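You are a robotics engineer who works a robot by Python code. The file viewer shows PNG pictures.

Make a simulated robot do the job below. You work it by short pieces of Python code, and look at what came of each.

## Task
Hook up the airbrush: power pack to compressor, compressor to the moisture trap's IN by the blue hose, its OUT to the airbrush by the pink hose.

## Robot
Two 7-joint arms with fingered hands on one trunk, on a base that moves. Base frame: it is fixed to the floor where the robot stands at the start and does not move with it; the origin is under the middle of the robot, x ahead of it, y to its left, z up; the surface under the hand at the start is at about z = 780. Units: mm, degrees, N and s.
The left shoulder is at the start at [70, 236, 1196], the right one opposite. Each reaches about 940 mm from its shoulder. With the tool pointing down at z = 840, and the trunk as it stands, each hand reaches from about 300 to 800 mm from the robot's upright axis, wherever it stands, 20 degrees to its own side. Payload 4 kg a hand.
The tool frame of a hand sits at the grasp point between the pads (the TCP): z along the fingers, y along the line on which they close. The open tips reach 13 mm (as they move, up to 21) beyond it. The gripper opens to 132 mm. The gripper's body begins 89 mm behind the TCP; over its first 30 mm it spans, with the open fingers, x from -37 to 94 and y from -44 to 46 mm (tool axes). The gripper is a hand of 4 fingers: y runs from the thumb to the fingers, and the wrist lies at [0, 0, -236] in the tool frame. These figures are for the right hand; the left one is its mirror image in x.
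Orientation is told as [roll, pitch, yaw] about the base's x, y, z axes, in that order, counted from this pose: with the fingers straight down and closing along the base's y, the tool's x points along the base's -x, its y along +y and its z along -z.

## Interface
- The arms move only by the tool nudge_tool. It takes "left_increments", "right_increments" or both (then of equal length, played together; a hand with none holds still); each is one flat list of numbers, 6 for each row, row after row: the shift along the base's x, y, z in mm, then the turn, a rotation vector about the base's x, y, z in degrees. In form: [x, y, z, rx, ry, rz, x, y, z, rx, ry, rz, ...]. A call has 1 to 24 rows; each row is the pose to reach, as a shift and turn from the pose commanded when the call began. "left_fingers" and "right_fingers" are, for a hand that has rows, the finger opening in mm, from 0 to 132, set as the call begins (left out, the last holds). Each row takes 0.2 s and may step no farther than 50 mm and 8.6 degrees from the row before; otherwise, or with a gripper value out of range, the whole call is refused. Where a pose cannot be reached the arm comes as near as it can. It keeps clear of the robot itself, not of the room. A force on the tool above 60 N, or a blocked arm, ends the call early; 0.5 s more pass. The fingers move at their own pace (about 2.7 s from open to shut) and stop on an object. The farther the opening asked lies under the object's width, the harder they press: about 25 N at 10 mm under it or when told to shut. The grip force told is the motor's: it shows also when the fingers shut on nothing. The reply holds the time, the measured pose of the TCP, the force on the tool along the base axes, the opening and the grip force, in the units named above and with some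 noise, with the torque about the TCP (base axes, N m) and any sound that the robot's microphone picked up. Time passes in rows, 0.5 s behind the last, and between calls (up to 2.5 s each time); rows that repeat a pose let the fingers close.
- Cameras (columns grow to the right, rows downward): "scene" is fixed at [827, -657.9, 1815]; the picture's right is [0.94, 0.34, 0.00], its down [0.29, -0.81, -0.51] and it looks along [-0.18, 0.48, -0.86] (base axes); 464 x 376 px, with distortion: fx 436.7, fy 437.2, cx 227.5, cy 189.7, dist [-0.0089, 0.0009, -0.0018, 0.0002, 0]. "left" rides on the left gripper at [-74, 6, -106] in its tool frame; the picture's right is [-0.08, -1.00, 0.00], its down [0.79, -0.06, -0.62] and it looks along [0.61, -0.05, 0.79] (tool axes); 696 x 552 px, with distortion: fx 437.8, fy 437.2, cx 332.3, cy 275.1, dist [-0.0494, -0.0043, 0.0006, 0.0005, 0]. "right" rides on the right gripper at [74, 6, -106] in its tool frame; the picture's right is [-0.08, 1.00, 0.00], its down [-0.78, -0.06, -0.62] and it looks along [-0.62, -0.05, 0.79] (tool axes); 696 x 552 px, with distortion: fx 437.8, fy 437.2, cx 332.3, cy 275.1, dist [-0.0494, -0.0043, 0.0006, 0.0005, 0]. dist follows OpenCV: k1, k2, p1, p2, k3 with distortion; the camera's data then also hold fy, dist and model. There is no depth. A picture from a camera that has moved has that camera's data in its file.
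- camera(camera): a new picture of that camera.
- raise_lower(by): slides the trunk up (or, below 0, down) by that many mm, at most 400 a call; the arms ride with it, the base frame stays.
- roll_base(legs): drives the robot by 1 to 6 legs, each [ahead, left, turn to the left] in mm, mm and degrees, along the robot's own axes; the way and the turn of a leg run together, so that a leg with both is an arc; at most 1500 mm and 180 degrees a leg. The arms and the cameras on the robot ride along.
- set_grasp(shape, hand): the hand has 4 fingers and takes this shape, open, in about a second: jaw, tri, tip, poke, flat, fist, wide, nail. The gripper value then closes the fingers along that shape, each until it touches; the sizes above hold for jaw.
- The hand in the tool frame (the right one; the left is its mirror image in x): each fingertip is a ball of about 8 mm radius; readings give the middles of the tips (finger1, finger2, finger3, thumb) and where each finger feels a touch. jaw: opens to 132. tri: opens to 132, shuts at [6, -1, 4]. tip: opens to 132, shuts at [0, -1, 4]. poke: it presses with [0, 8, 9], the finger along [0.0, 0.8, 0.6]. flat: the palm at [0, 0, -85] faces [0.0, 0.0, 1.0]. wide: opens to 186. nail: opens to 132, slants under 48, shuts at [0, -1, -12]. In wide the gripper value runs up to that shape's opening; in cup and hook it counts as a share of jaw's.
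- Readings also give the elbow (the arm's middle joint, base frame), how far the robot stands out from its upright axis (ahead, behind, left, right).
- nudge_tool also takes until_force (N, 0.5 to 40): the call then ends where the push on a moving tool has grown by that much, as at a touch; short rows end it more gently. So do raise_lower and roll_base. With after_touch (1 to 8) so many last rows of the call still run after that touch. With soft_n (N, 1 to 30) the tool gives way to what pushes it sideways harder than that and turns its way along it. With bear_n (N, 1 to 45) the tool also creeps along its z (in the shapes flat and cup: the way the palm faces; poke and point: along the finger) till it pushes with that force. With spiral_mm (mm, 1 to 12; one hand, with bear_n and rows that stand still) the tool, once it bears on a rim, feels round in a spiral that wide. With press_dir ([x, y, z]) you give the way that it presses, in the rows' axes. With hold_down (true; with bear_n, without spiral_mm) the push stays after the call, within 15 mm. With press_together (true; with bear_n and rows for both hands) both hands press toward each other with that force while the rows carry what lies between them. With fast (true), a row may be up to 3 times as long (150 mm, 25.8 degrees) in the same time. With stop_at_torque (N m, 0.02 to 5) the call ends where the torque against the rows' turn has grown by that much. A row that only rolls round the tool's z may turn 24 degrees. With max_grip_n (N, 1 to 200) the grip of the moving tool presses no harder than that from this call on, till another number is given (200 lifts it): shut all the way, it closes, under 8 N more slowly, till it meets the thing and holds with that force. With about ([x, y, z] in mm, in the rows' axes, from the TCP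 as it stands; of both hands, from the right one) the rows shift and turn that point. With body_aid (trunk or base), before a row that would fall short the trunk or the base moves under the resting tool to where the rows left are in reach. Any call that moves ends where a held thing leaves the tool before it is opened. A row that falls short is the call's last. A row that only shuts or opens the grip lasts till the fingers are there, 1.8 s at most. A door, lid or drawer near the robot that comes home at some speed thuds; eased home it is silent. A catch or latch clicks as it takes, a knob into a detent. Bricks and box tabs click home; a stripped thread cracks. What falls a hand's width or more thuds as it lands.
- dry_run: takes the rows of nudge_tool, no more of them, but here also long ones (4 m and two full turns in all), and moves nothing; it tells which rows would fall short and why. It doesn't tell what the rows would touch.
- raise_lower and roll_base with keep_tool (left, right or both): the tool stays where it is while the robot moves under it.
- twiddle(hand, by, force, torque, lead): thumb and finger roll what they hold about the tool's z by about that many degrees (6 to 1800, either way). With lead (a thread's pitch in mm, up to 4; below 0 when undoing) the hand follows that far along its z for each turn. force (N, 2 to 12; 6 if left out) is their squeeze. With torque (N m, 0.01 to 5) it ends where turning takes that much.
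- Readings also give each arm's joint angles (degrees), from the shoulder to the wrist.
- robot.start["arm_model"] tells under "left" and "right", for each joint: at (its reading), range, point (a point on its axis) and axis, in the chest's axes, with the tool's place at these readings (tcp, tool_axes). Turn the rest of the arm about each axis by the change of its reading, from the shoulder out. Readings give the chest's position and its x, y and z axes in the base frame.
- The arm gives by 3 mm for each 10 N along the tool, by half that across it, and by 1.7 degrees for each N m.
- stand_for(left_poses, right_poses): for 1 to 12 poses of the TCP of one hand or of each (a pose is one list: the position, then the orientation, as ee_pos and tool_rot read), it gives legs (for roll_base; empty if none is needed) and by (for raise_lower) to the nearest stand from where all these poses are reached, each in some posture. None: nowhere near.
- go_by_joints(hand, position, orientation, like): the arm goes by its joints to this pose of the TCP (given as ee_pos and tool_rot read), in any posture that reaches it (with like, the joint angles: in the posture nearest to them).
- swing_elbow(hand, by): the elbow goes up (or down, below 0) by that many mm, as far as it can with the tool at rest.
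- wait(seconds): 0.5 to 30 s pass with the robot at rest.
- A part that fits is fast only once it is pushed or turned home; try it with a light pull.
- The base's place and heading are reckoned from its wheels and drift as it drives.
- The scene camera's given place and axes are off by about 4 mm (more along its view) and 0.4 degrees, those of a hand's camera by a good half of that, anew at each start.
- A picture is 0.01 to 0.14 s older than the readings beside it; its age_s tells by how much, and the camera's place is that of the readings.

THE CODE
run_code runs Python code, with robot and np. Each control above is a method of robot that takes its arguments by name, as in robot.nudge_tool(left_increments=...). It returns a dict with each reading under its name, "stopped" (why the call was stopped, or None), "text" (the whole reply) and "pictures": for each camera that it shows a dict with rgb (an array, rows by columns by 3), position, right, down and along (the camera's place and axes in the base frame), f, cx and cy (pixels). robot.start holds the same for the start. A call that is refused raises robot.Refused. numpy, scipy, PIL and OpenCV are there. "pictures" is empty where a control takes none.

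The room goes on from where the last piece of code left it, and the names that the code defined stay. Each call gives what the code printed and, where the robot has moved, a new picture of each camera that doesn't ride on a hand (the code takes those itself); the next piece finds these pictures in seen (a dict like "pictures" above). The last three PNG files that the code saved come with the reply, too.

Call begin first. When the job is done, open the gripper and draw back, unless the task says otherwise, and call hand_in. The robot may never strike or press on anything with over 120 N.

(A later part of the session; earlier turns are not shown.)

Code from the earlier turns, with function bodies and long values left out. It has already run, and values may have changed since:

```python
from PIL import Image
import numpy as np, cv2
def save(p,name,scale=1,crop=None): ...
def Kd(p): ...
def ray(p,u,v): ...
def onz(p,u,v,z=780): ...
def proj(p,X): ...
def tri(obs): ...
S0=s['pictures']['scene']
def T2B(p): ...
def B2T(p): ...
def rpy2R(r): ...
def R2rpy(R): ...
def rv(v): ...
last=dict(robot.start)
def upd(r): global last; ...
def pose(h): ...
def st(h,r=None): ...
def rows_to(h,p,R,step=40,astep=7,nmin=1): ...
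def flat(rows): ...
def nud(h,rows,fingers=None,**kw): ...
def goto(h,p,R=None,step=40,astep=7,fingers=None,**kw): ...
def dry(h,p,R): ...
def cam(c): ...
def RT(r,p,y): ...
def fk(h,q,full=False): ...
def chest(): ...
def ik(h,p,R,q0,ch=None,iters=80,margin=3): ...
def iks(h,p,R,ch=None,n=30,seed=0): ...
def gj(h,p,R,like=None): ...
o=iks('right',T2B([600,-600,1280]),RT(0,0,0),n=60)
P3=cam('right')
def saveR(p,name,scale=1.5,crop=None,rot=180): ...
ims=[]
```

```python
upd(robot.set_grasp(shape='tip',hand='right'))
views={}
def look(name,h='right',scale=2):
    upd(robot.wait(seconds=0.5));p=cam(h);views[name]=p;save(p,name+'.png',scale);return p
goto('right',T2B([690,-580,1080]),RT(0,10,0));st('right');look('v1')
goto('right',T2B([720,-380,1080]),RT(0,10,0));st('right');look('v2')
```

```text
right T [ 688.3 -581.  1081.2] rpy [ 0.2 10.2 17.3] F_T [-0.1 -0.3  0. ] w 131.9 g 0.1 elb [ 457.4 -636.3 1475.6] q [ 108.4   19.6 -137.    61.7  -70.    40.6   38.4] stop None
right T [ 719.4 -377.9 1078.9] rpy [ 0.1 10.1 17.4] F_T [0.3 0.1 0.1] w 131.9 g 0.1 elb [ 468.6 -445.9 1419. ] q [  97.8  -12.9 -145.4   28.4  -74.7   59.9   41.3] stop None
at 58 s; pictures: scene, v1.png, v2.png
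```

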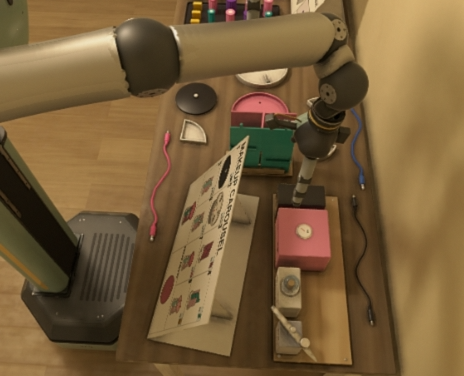

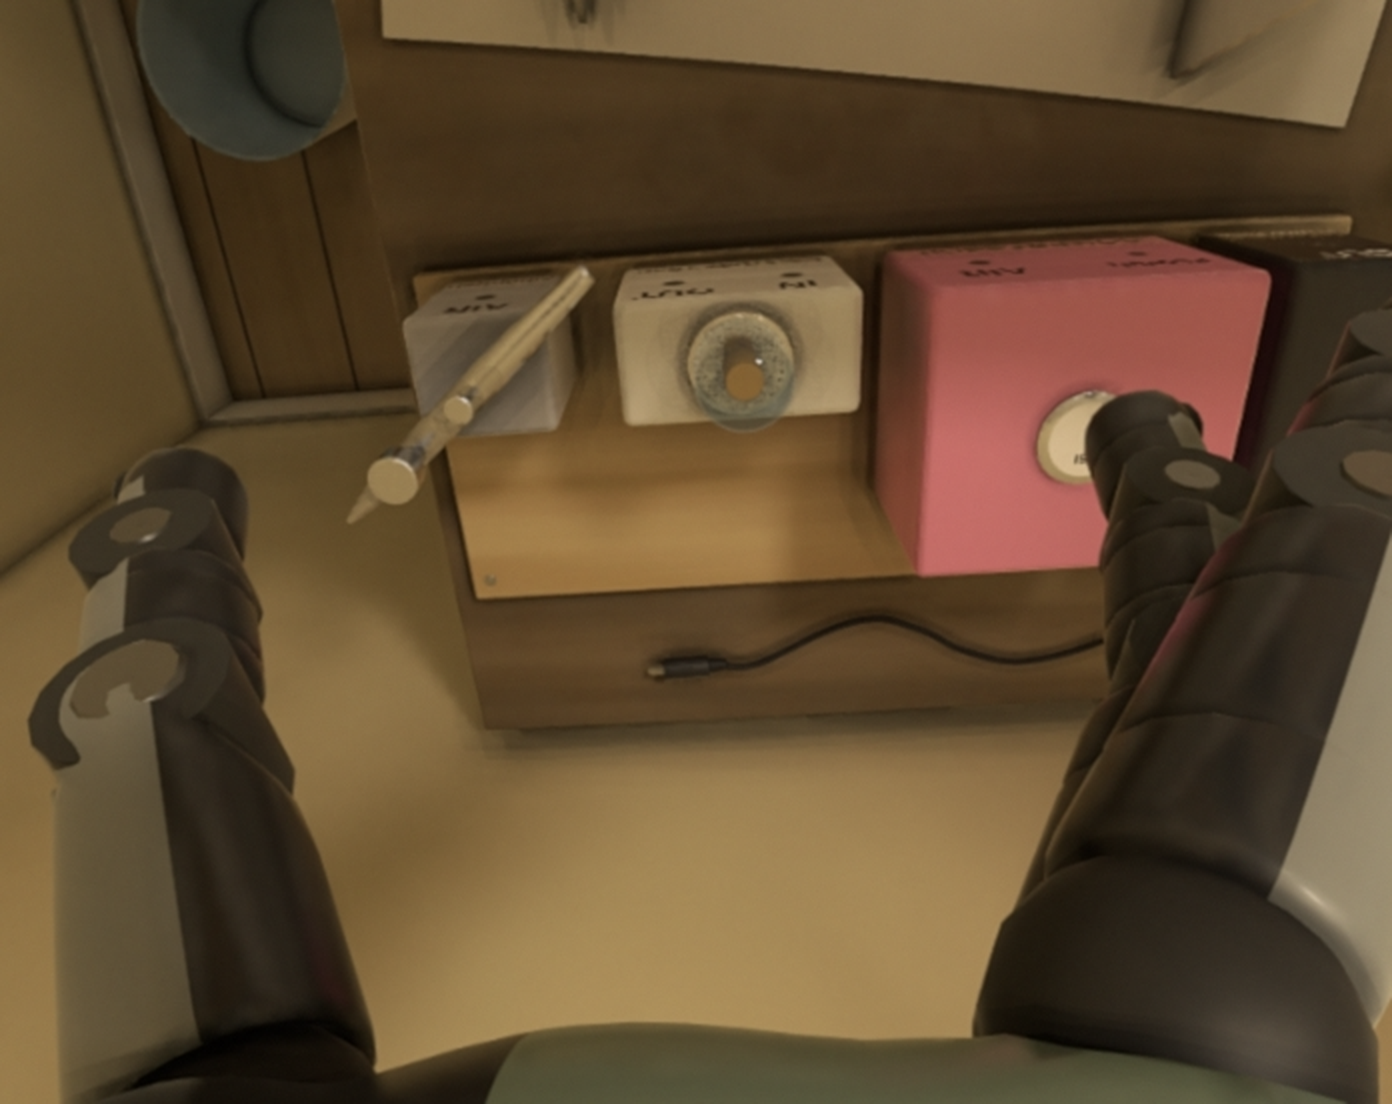

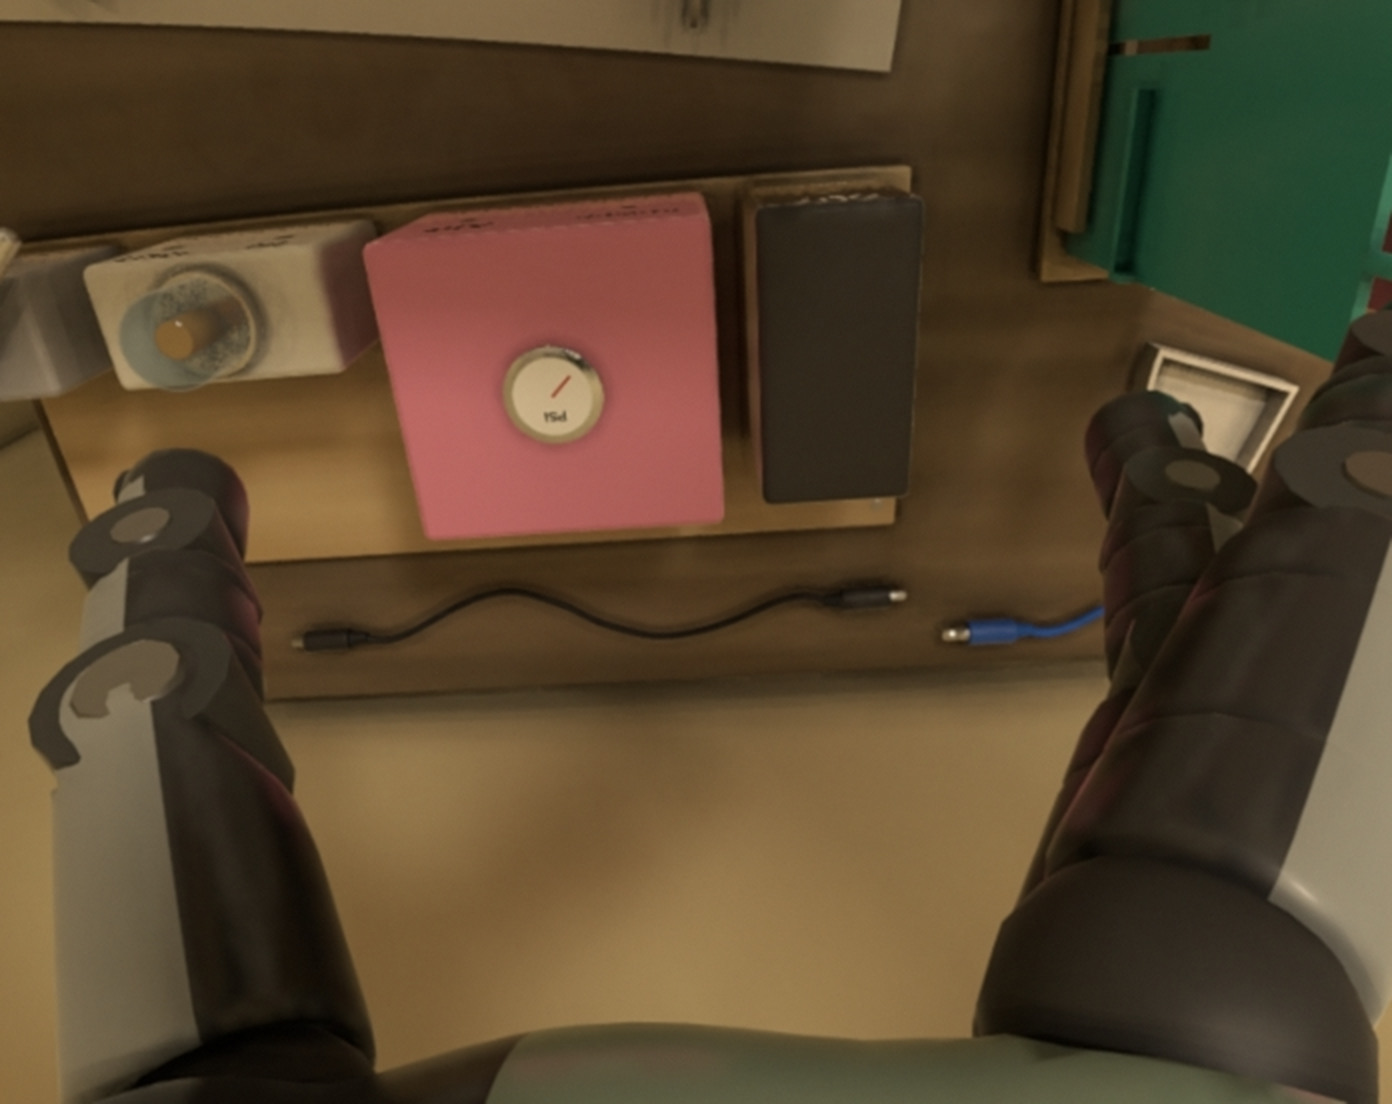

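```python
views['p3']=P3
def T3(*obs,k=2):
    X,e=tri([(views[n],(u+.5)/k-.5,(v+.5)/k-.5) for n,u,v in obs]);return B2T(X),e
def OZ(n,u,v,z,k=2): return B2T(onz(views[n],(u+.5)/k-.5,(v+.5)/k-.5,z))
print('AIRb',T3(('p3',361,439),('v1',485,298)))
print('OUT',T3(('p3',517,428),('v1',674,284),('v2',174,249)))
print('IN',T3(('p3',614,422),('v1',792,275),('v2',277,234)))
print('AIR',T3(('p3',769,412),('v1',980,262),('v2',474,213)))
print('PWR',T3(('p3',902,403),('v1',1138,253),('v2',640,203)))
print('comp top FL',T3(('p3',990,425),('v1',1269,274),('v2',709,213)))
print('comp top FR',T3(('p3',708,437),('v1',925,286),('v2',366,248)))
print('comp top BR',T3(('p3',724,673),('v1',920,576),('v2',427,540)))
print('comp top BL',T3(('p3',975,660),('v2',723,520)))
print('board FL',T3(('p3',1108,363),('v1',1350,216),('v2',909,166)))
print('board FR',T3(('p3',315,413),('v1',414,274)))
print('board BR',T3(('p3',377,686),('v1',477,599)))
print('card BL',T3(('p3',1096,290),('v1',1344,127),('v2',890,72)))
print('card BR',T3(('p3',287,226),('v1',384,37)))
print('blk tipR',T3(('p3',532,751),('v1',648,671),('v2',293,644)))
print('tbl BR',T3(('p3',391,802),('v1',485,728)))
print('brush tail',T3(('p3',424,430),('v1',584,272)))
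print('brush cup',T3(('p3',267,595),('v1',392,482)))
print('trap top',T3(('p3',556,511),('v1',744,380),('v2',176,340)))
print('trap FL',T3(('p3',667,442),('v1',861,293),('v2',320,250)))
print('gauge',T3(('p3',851,559),('v2',553,396)))
for n,(u,v) in dict(bRtip=(293,644),bR1=(304,642),bR2=(348,638),bR3=(368,637),bLtip=(906,596),bL1=(889,596),bL2=(843,599),bL3=(822,600),bltip=(942,635),bl1=(968,633),bl2=(1017,629),bl3=(1035,629)).items():print(n,OZ('v2',u,v,786))
print('pack',OZ('v2',923,200,870),OZ('v2',757,208,870),OZ('v2',907,495,870))
print('cardtop',OZ('p3',0,115,1043),OZ('p3',700,165,1043),OZ('p3',1391,225,1043))
save(views['v2'],'a.png',8,(395,275,555,345))
```

```text
AIRb (array([ 701.1, -656. ,  848.2]), [1.8, 1.8])
OUT (array([ 704.5, -581.9,  833.1]), [2.1, 2.0, 0.9])
IN (array([ 702.9, -534.1,  839.8]), [1.2, 1.9, 1.3])
AIR (array([ 704.2, -457.3,  831.3]), [2.6, 2.2, 3.0])
PWR (array([ 705.5, -391.4,  827.6]), [3.0, 2.1, 2.5])
comp top FL (array([ 705.8, -365. ,  876.1]), [1.9, 2.3, 2.3])
comp top FR (array([ 706. , -489.2,  868.7]), [2.0, 1.3, 0.8])
comp top BR (array([ 822.1, -487.6,  879.6]), [2.3, 1.9, 1.2])
comp top BL (array([ 825.6, -364.8,  872.3]), [1.0, 1.0])
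board FL (array([ 701.6, -275. ,  788.7]), [1.5, 1.4, 1.0])
board FR (array([ 697.1, -697.2,  800.2]), [1.7, 1.7])
board BR (array([ 860. , -694.2,  811.5]), [1.2, 1.2])
card BL (array([ 664.1, -283. ,  783.2]), [1.4, 1.3, 0.9])
card BR (array([ 602.6, -694.3,  789.8]), [1.9, 1.9])
blk tipR (array([ 929.7, -613.2,  785.1]), [1.8, 1.8, 1.2])
tbl BR (array([ 952.2, -707.9,  802.3]), [0.6, 0.6])
brush tail (array([ 687.3, -610.4,  892.8]), [1.2, 1.2])
brush cup (array([ 745.4, -680.2,  925.5]), [1.7, 1.7])
trap top (array([ 729. , -558.2,  890.9]), [2.2, 2.1, 0.5])
trap FL (array([ 708.1, -509.6,  860.2]), [0.1, 1.3, 1.3])
gauge (array([ 766.4, -427.2,  874.2]), [0.4, 0.4])
bRtip [ 928.  -611.5  786. ]
bR1 [ 927.1 -604.7  786. ]
bR2 [ 926.1 -578.3  786. ]
bR3 [ 926.1 -566.6  786. ]
bLtip [ 920.2 -264.7  786. ]
bL1 [ 919.5 -274.   786. ]
bL2 [ 919.6 -299.1  786. ]
bL3 [ 919.4 -310.6  786. ]
bltip [ 947.3 -243.2  786. ]
bl1 [ 947.  -228.6  786. ]
bl2 [ 946.3 -201.2  786. ]
bl3 [ 947.1 -191.1  786. ]
pack [ 705.4 -288.4  870. ] [ 704.1 -346.7  870. ] [ 819.6 -288.8  870. ]
cardtop [ 568.3 -646.5 1043. ] [ 593.7 -490.9 1043. ] [ 615.1 -333.7 1043. ]
at 58 s; pictures: a.png
```

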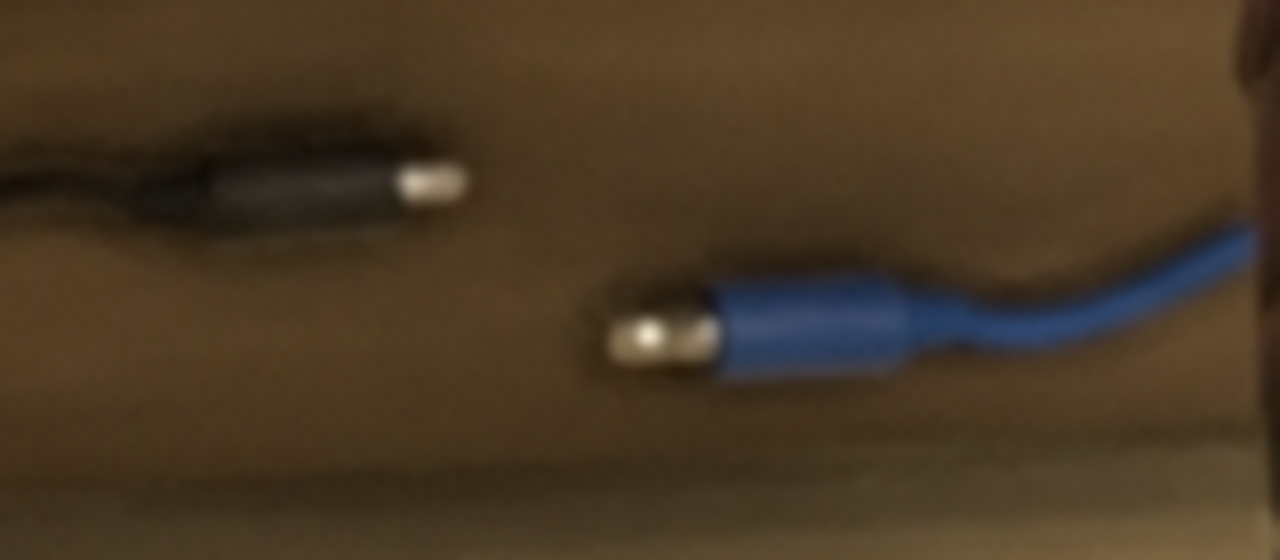

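```python
goto('right',T2B([660,-560,1100]),RT(0,0,8))
upd(robot.set_grasp(shape='jaw',hand='right'))
nud('right',[[0]*6]*2,10);upd(robot.wait(seconds=1))
goto('right',T2B([645,-560,1035]),RT(0,0,-8));st('right');look('c0',scale=1)
d=-T2B([np.cos(np.radians(8)),-np.sin(np.radians(8)),0])
r=nud('right',[list(d*2*i)+[0,0,0] for i in range(1,21)],until_force=4);st('right');look('c1',scale=1);st('right')
```

```text
right T [ 644.6 -558.7 1034.7] rpy [0.  0.1 9.4] F_T [-1.  -0.3  0.1] w 9.9 g 0.0 elb [ 429.8 -721.9 1452.4] q [ 103.9   35.6 -121.6   88.7  -66.7   11.7   60.7] stop None
right T [ 604.6 -553.3 1034.3] rpy [0.1 0.1 9.5] F_T [2.5 0.8 0.1] w 10.0 g 0.0 elb [ 413.6 -745.2 1450.9] q [ 104.5   39.8 -120.2   98.7  -67.6    7.8   65.7] stop None
right T [ 604.9 -553.5 1034.2] rpy [0.  0.1 9.5] F_T [1.5 0.2 0.3] w 10.0 g 0.0 elb [ 413.2 -741.9 1451.1] q [ 104.5   39.8 -120.2   98.6  -67.6    7.8   65.7] stop None
at 72 s; pictures: scene, c0.png, c1.png
```

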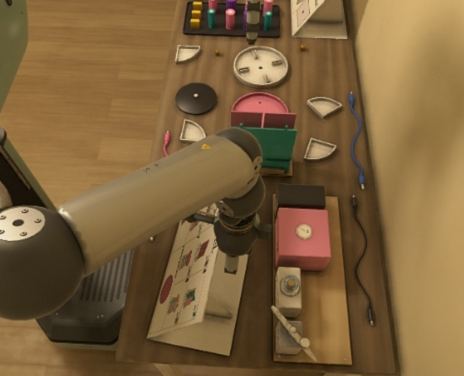

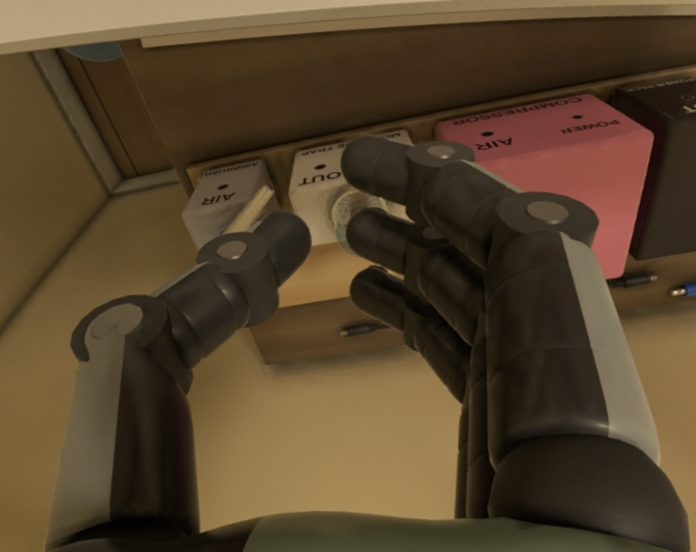

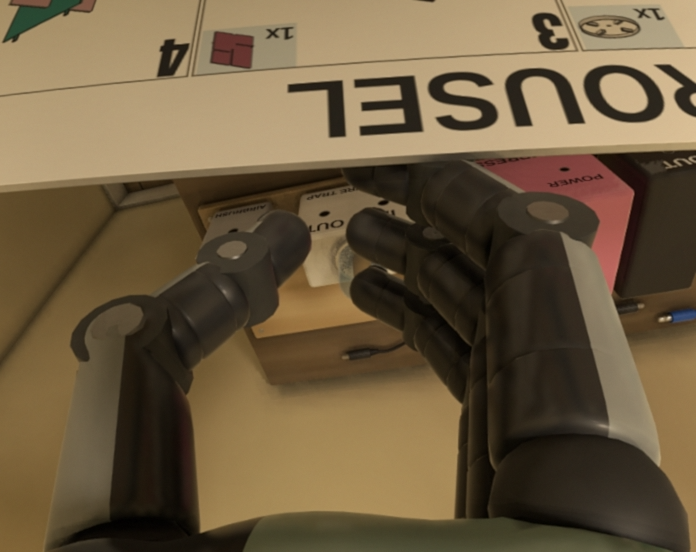

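```python
for n,pts in (('c0',[(5,53),(350,17),(690,14)]),('c1',[(5,192),(350,166),(690,145)])):
    print([OZ(n,u,v,1043,1) for u,v in pts])
Sa=cam('scene')
goto('right',T2B([645,-560,1035]),RT(0,0,-8),step=5);st('right');look('c2',scale=1)
Sb=cam('scene')
ims=[cv2.resize(x['rgb'][240:376,130:290],None,fx=3,fy=3,interpolation=cv2.INTER_CUBIC) for x in (S0,Sa,Sb)]
Image.fromarray(np.hstack(ims)).save('a.png')
```

```text
[array([ 573.4, -616.8, 1043. ]), array([ 584. , -543.8, 1043. ]), array([ 596.3, -474.7, 1043. ])]
[array([ 563.7, -629.7, 1043. ]), array([ 576.8, -543. , 1043. ]), array([ 588.1, -462. , 1043. ])]
right T [ 645.  -559.1 1035.9] rpy [0.  0.1 9.5] F_T [-0.9 -0.6  0. ] w 10.0 g 0.0 elb [ 426.1 -723.4 1447.6] q [ 103.3   36.  -120.3   88.4  -67.7   11.3   60. ] stop None
at 74 s; pictures: scene, c2.png, a.png
```

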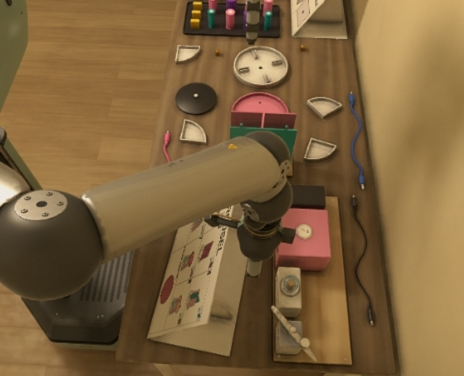

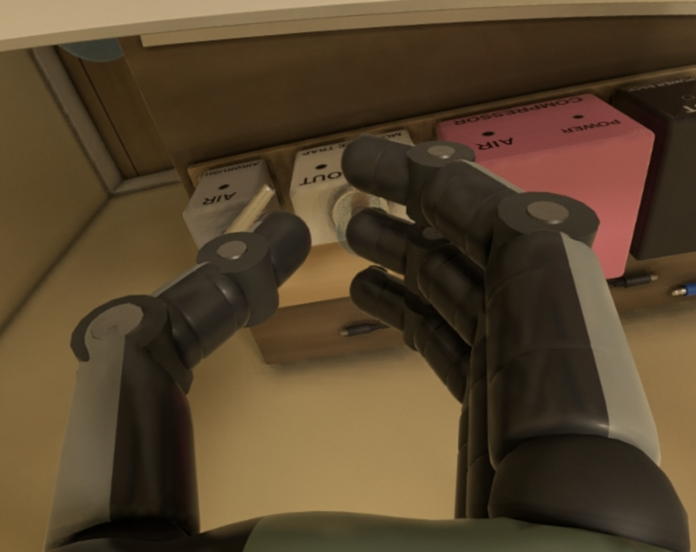

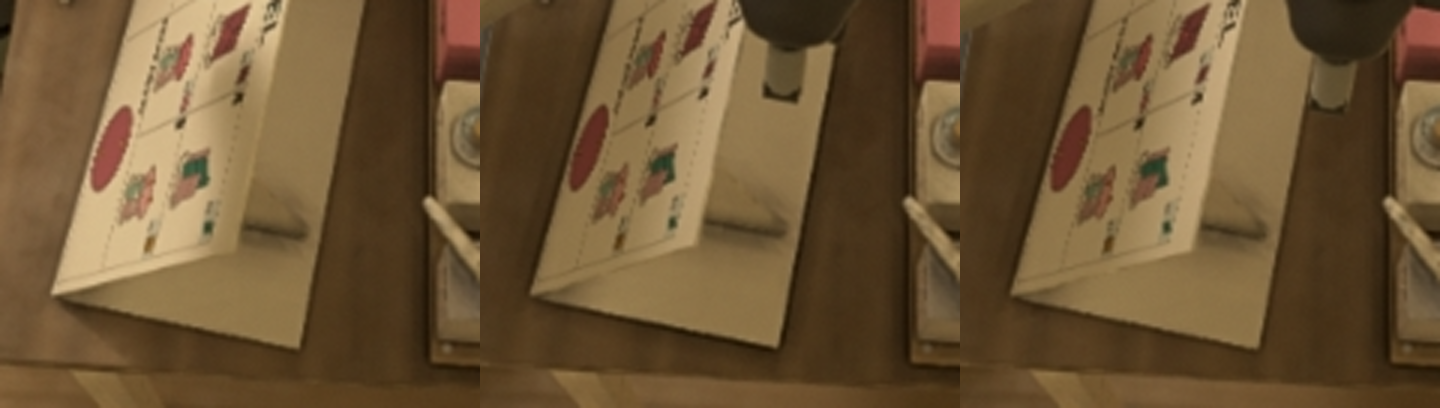

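```python
goto('right',T2B([645,-560,1130]),RT(0,0,0))
def track(h,poses,q=None,ch=None,verbose=True):
    q=np.array(last[h+'_joint angles']) if q is None else q
    for p,R in poses:
        q,e=ik(h,p,R,q,ch)
        c,C=ch if ch is not None else chest()
        pts=fk(h,q,True)[2]@C.T+c
        if verbose:print(B2T(p),'e',round(e,1),'q',q,'elb',B2T(pts[3]))
    return q
track('right',[(T2B([520,-480,1130]),RT(0,0,40)),(T2B([400,-420,1130]),RT(0,0,90)),(T2B([380,-400,950]),RT(0,0,90)),(T2B([380,-400,780]),RT(0,0,90)),(T2B([480,-220,800]),RT(0,0,130))])
for o in iks('right',T2B([380,-400,780]),RT(0,0,90),n=40)[:12:2]:print(o)
look('l1','left',1.5);st('left')
```

```text
[ 520. -480. 1130.] e 0.1 q [ 118.1   36.9 -116.8  119.3  -71.2   14.9   39.9] elb [ 400.9 -728.2 1521.4]
[ 400. -420. 1130.] e 0.0 q [ 120.3   29.3 -111.2  140.   -66.4   12.7   18.7] elb [ 413.8 -686.5 1545.3]
[ 380. -400.  950.] e 0.0 q [  95.5   17.9 -125.8  128.6  -59.1  -16.1   14.9] elb [ 472.5 -624.1 1408.8]
[ 380. -400.  780.] e 0.0 q [  74.4   13.6 -135.2  103.9  -44.5  -25.4   -3.8] elb [ 458.  -602.1 1281.1]
[ 480. -220.  800.] e 0.0 q [  77.2  -15.  -133.4   70.4  -48.4    0.5  -39.2] elb [ 449.5 -430.  1300.6]
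(np.float64(25.92187270572542), array([ -15.1,    8.1,  -27.4,  106.2,   -5.7,  -89.1, -145.5]), array([  70.2, -579.1, 1053.4]), array([ 380. , -400. , 1016.3]))
(np.float64(14.757412168969694), array([ 45.6,  28.2, -94. , 100.5, -69.2, -42.5, -24. ]), array([ 362. , -678.9, 1168.5]), array([ 380.1, -400. , 1016.3]))
(np.float64(6.854516208852914), array([ 33.2,  28.2, -77. ,  99.1, -77.1, -50.3, -30.9]), array([ 315.8, -679.9, 1130.4]), array([ 380.1, -400. , 1016.3]))
(np.float64(5.323887496100369), array([ 30.8,  27.8, -73.6,  98.8, -78.7, -52. , -32.2]), array([ 306.3, -678.3, 1123.2]), array([ 380.1, -400. , 1016.3]))
(np.float64(4.389378830470619), array([ -5.5,   6.5, -46. ,  98.6,  79.6, -90.6, 147.1]), array([ 121.8, -561.1, 1046.4]), array([ 380. , -400. , 1016.3]))
(np.float64(4.03024982350729), array([ -5.4,   6.5, -46.1,  98.6,  80. , -90.6, 146.8]), array([ 122.2, -560.9, 1046.4]), array([ 380. , -400. , 1016.3]))
left T [ 615.4 -190.  1308.7] rpy [ 0.2  0.1 17.7] F_T [-0.2 -0.4 -0.6] w 131.6 g 0.1 elb [ 394.1    9.4 1606.5] q [ 131.4   17.8 -114.5   85.8  -84.    39.4 -118.5] stop None
at 76 s; pictures: scene, l1.png
```

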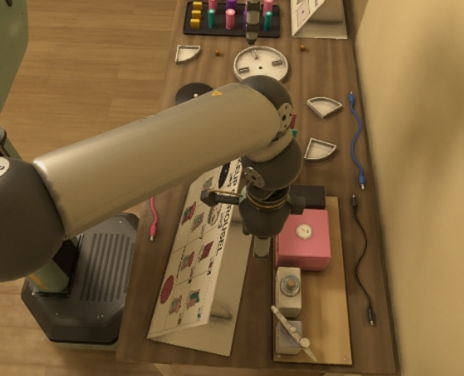

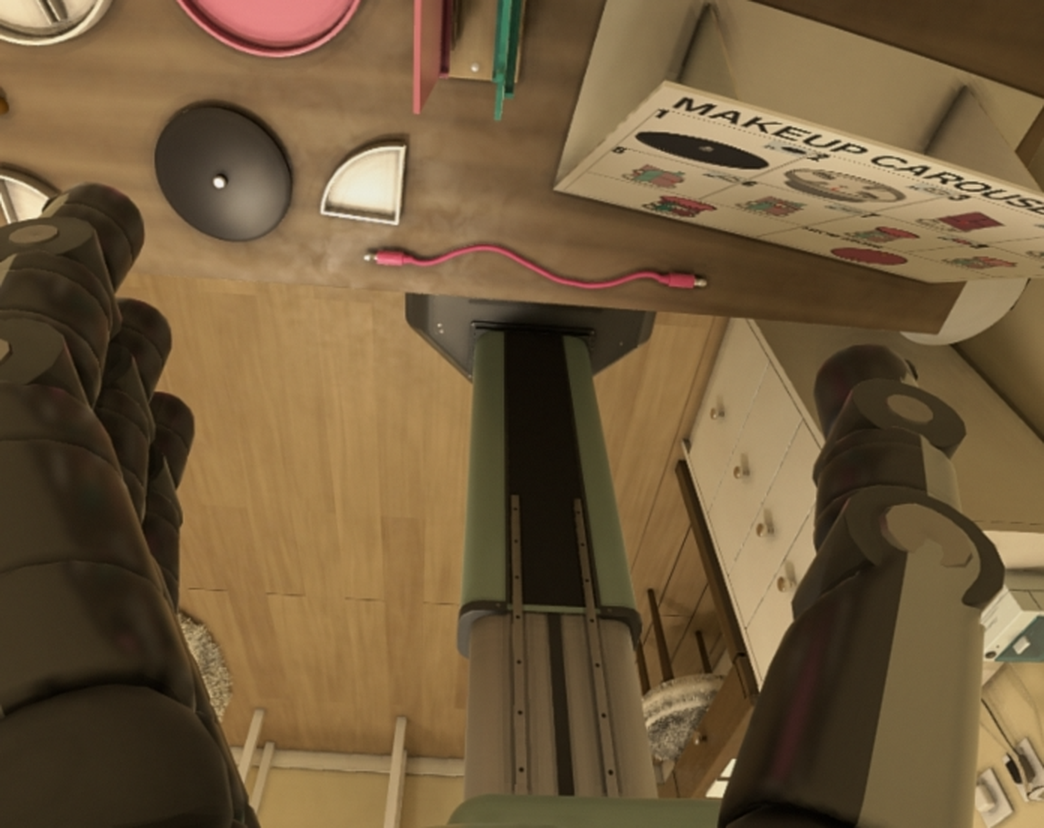

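```python
for n,(u,v,z) in dict(pL=(364,258,787),pLrear=(404,259,787),pR=(707,282,787),pRrear=(667,279,787),cardFL=(555,189,782),cardTL=(666,81,1043),trayA=(398,224,795),trayB=(406,144,795),edge1=(405,293,780),edge2=(938,334,780),rack=(518,82,790),rack2=(440,78,790),rib1=(710,3,783),rib2=(965,86,783),cardBR=(1040,97,783),colfront=(530,330,250)).items():print(n,OZ('l1',u,v,z,1.5))
print('TL',B2T(tri([(views['l1'],666/1.5,81/1.5),(S0,745/3,405/3)])[0]))
print('green top',B2T(tri([(views['l1'],498/1.5,119/1.5),(S0,691/3,380/3)])[0]))
goto('right',T2B([400,-420,1130]),RT(0,0,60));
goto('right',T2B([370,-400,950]),RT(0,0,90));upd(robot.set_grasp(shape='nail',hand='right'));nud('right',[[0]*6]*2,40);st('right');look('k1')
```

```text
pL [387.3 -71.  787. ]
pLrear [ 389.4 -112.2  787. ]
pR [ 390.5 -430.5  787. ]
pRrear [ 390.1 -387.4  787. ]
cardFL [ 472.9 -257.9  782. ]
cardTL [ 623.3 -278.8 1043. ]
trayA [ 430.1 -107.4  795. ]
trayB [ 507.7 -115.2  795. ]
edge1 [ 346.5 -112.3  780. ]
edge2 [ 348.6 -717.8  780. ]
rack [ 567.5 -212.2  790. ]
rack2 [ 565.2 -144.1  790. ]
rib1 [ 642.5 -365.9  783. ]
rib2 [ 604.7 -615.4  783. ]
cardBR [ 605.2 -692.2  783. ]
colfront [  -1.7 -305.3  250. ]
TL [ 617.1 -277.2 1045.8]
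green top [ 572.7 -193.3  968. ]
right T [ 369.7 -399.4  952.8] rpy [  0.3   0.3 107.4] F_T [-0.5  0.4  0. ] w 37.6 g 0.0 elb [ 471.6 -620.1 1408.2] q [  94.9   17.3 -125.   130.7  -60.8  -17.2   17.8] stop None
at 84 s; pictures: scene, k1.png
```

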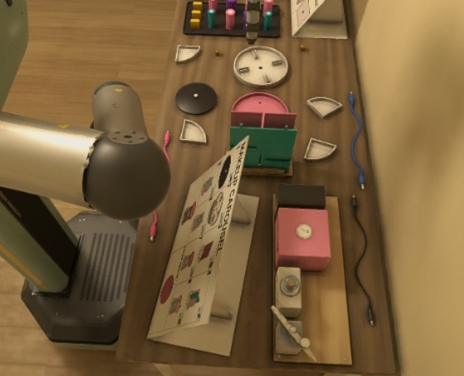

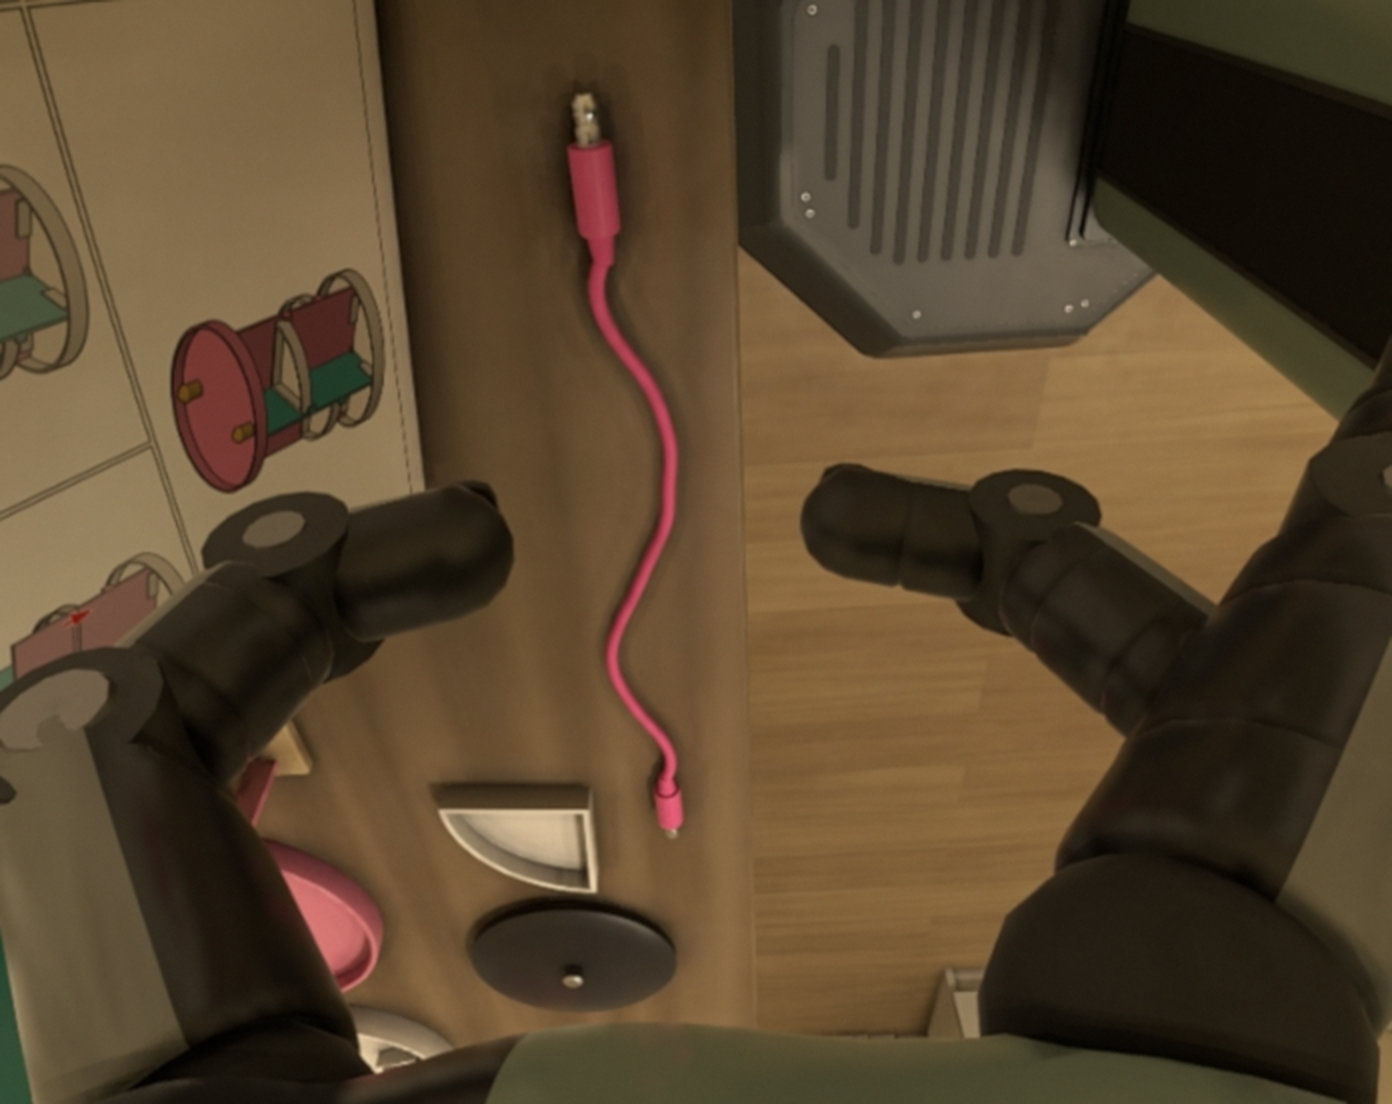

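```python
for n,(u,v) in dict(tip=(583,96),sh=(590,146),rear=(598,236),rel=(601,266),e1=(568,150),e2=(612,146),Ltip=(672,836),Lsh=(670,826),Lrear=(667,792)).items():print(n,OZ('k1',u,v,787))
print('card',OZ('k1',378,10,782),OZ('k1',424,480,782))
nud('right',[[0]*6]*2,28)
goto('right',T2B([389,-399,815]),RT(0,0,90),step=25);st('right');look('k2');print(last['right_fingertips'])
```

```text
tip [ 388.  -427.5  787. ]
sh [ 387.7 -413.9  787. ]
rear [ 388.6 -387.6  787. ]
rel [ 388.8 -378.1  787. ]
e1 [ 394.2 -413.4  787. ]
e2 [ 381.3 -413.4  787. ]
Ltip [388.9 -72.9 787. ]
Lsh [389.2 -81.9 787. ]
Lrear [ 388.6 -110.8  787. ]
card [ 441.7 -453.6  782. ] [ 465.7 -300.7  782. ]
right T [ 390.3 -400.2  812.9] rpy [  0.1  -0.1 107.4] F_T [0.3 1.  0. ] w 28.0 g 0.0 elb [ 454.1 -624.5 1285.5] q [  74.6   18.6 -127.6  108.6  -52.7  -26.7   -3.7] stop None
[[23.2, 102.1, -11.9], [-0.4, 22.2, -11.0], [-23.3, 100.7, -10.7], [-0.4, -24.1, -12.2]]
at 88 s; pictures: scene, k2.png
```

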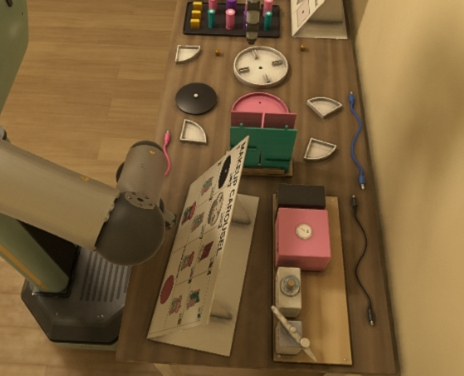

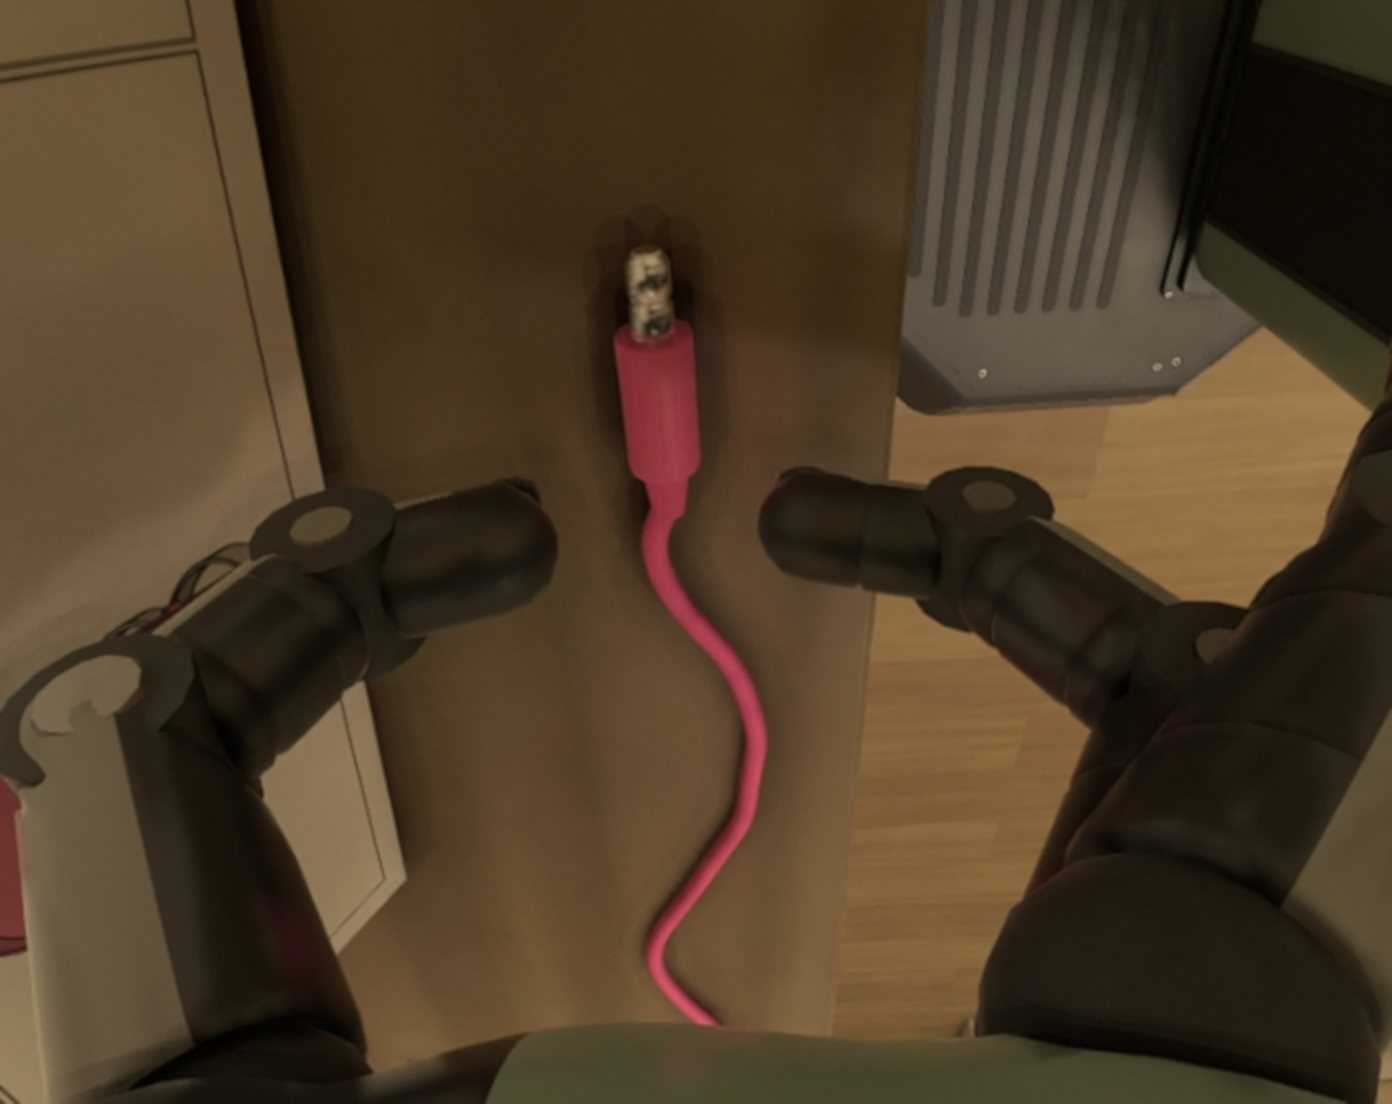

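```python
print(T3(('k1',590,146),('k2',654,337)),T3(('k1',583,96),('k2',648,255)))
def tool2img(p,h,X,k=2):
    pp,R=pose(h);return (proj(p,np.atleast_2d(X)@R.T+pp)+.5)*k-.5
print(tool2img(views['k2'],'right',np.array(last['right_fingertips'])))
goto('right',T2B([388.8,-398,795]),RT(0,0,90),step=10)
r=nud('right',[[0,0,-1.5*i,0,0,0] for i in range(1,19)],until_force=3);st('right')
look('k3');st('right');print(last['right_fingertips'])
```

```text
(array([ 388.7, -414. ,  788.6]), [1.2, 1.2]) (array([ 388.7, -427.6,  789.3]), [1.0, 1.0])
[[1485.4  340.9]
 [ 820.4  531.8]
 [1328.4  619.3]
 [ 482.5  557.9]]
right T [ 387.8 -397.1  777.6] rpy [ -0.1  -0.2 107.2] F_T [ 0.1 -0.8  1.1] w 28.3 g 0.1 elb [ 443.4 -625.8 1259.5] q [  69.6   17.8 -127.8  102.4  -49.5  -27.9   -8.6] stop stopped in row 14 (right hand): the force on the tool changed by as much as was asked; the commanded pose now lies on the row's line, as far along as the tool got
right T [ 387.8 -397.1  777.6] rpy [ -0.1  -0.2 107.2] F_T [ 1.4 -0.2  0.3] w 28.3 g 0.0 elb [ 443.4 -625.8 1259.5] q [  69.6   17.8 -127.8  102.4  -49.5  -27.9   -8.6] stop None
[[23.2, 102.1, -11.9], [-0.4, 22.2, -11.0], [-23.3, 100.7, -10.7], [0.0, -23.5, -11.9]]
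at 93 s; pictures: scene, k3.png
```

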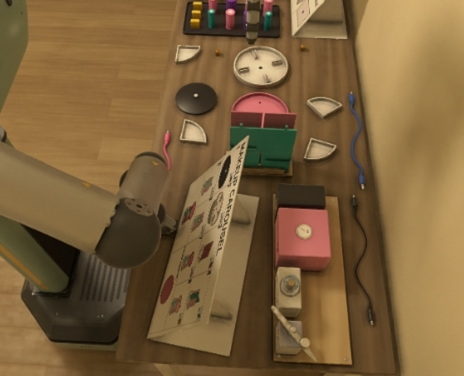

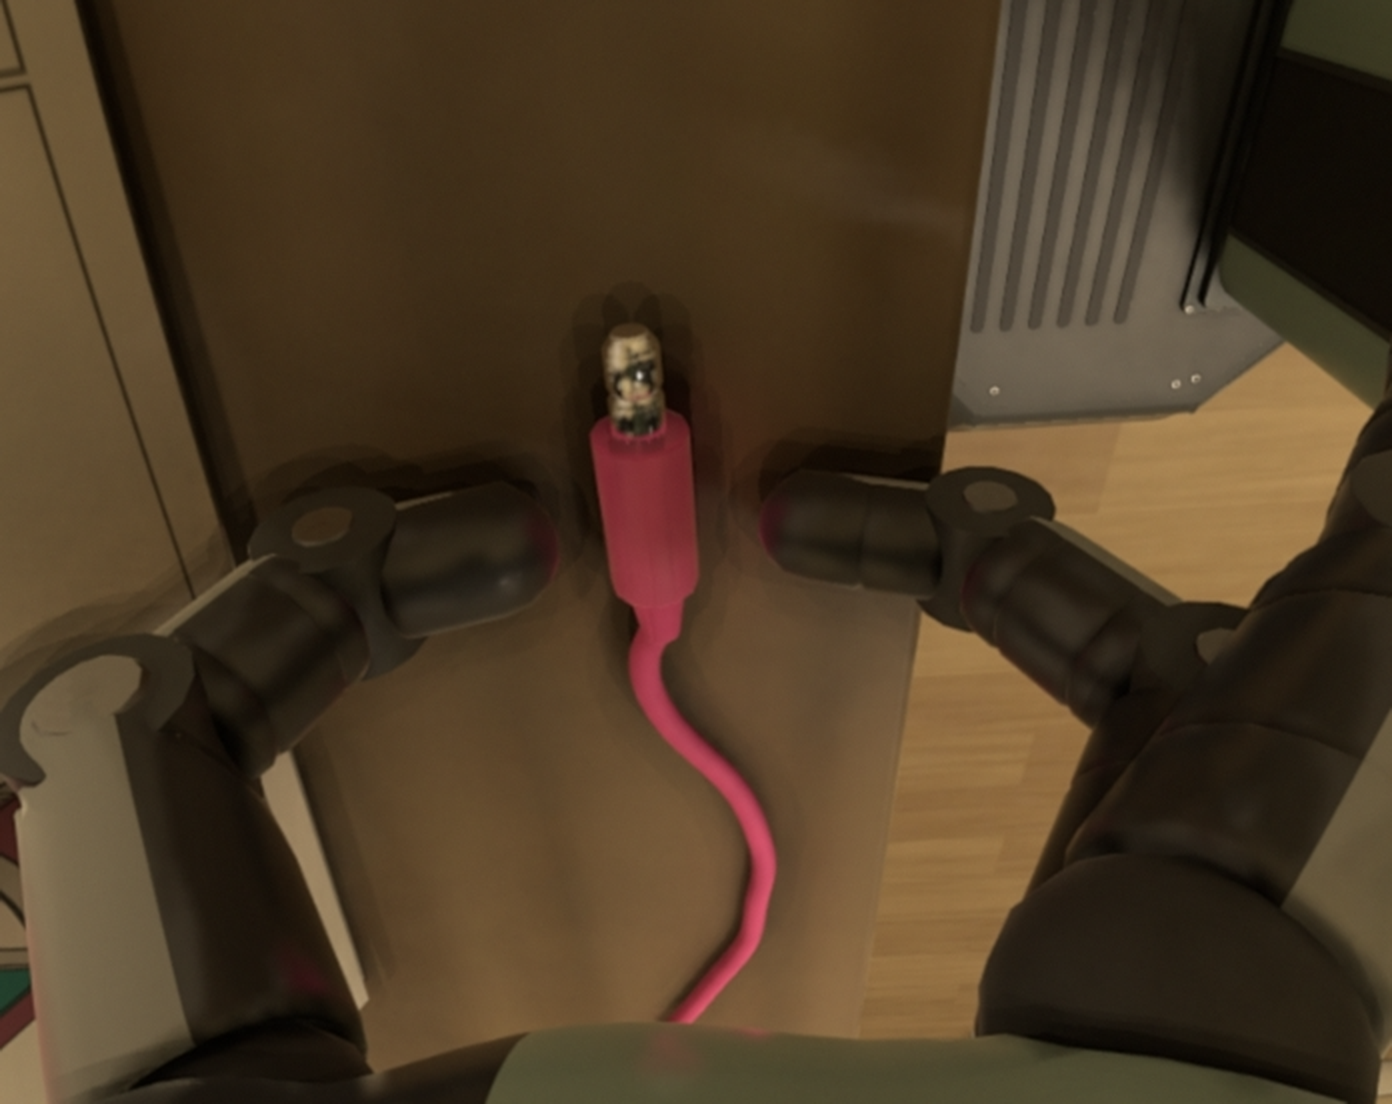

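```python
r=nud('right',[[0]*6]*3,0,max_grip_n=15);upd(robot.wait(seconds=1));st('right');print(r['text'])
r=nud('right',[[0,0,8*i,0,0,0] for i in range(1,5)]);look('k4');st('right');print(last['right_fingertips'])
```

```text
right T [ 388.7 -396.7  777. ] rpy [ -0.1  -0.2 107.2] F_T [-0.3 -0.4 -0.4] w 7.9 g 14.9 elb [ 443.4 -625.8 1259.5] q [  69.6   17.7 -127.8  102.2  -49.5  -27.7   -8.7] stop None
time: 94.7
left_ee_pos: [644.2, 2.3, 1307.7]
left_tool_rot: [0.2, 0.1, 17.7]
left_ft_force: [-0.1, 0.8, -0.2]
left_mean force: [0.15, -0.05, -0.14]
left_ft_torque: [0.02, 0.01, 0.0]
left_gripper_width: 131.6
left_grip_force: 0.0
left_shape: jaw
left_fingertips: [[-22.8, 74.4, 4.9], [-0.2, 74.6, 4.8], [23.3, 74.0, 4.8], [0.3, -76.1, 5.1]]
left_joint angles: [131.3, 17.7, -114.5, 85.7, -84.0, 39.4, -118.6]
left_elbow: [373.9, 126.3, 1607.5]
right_ee_pos: [489.4, -262.3, 777.0]
right_tool_rot: [-0.1, -0.2, 107.2]
right_ft_force: [0.3, -0.2, -0.1]
right_mean force: [0.09, -0.06, 0.44]
right_ft_torque: [-0.03, -0.01, -0.04]
right_gripper_width: 7.9
right_grip_force: 14.7
right_shape: nail
right_fingertips: [[23.1, 88.4, -1.3], [-0.4, 10.0, -11.7], [-23.1, 87.8, 0.0], [-1.0, -14.7, -13.0]]
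right_touch: [-, [0.7, 4.5, -12.0], -, [0.0, -7.6, -12.8]]
right_joint angles: [69.6, 17.7, -127.8, 102.2, -49.5, -27.7, -8.7]
right_elbow: [610.3, -464.6, 1259.5]
right joints allow a turn about the tool's z of: [200.0, -170.0]
trunk travel left (down, up): [-874.0, 66.0]
robot x, y, heading: [149.8, -276.8, 17.8]
stands out: [654.0, 288.0, 393.0, 392.0]
chest position: [155.0, -274.8, 1395.2]
chest axes: [[0.9525, 0.3045, -0.0036], [-0.3045, 0.9525, 0.0], [0.0035, 0.0011, 1.0]]
right T [ 387.6 -396.7  809. ] rpy [  0.   -0.2 107.3] F_T [-1.  -0.6 -0.1] w 7.9 g 15.6 elb [ 449.7 -631.7 1279.2] q [  72.7   19.  -125.9  107.6  -53.6  -27.7   -4.8] stop None
[[22.6, 76.7, 4.5], [-0.4, 10.0, -11.7], [-23.5, 85.4, 1.1], [-1.0, -14.7, -13.0]]
at 98 s; pictures: scene, k4.png
```

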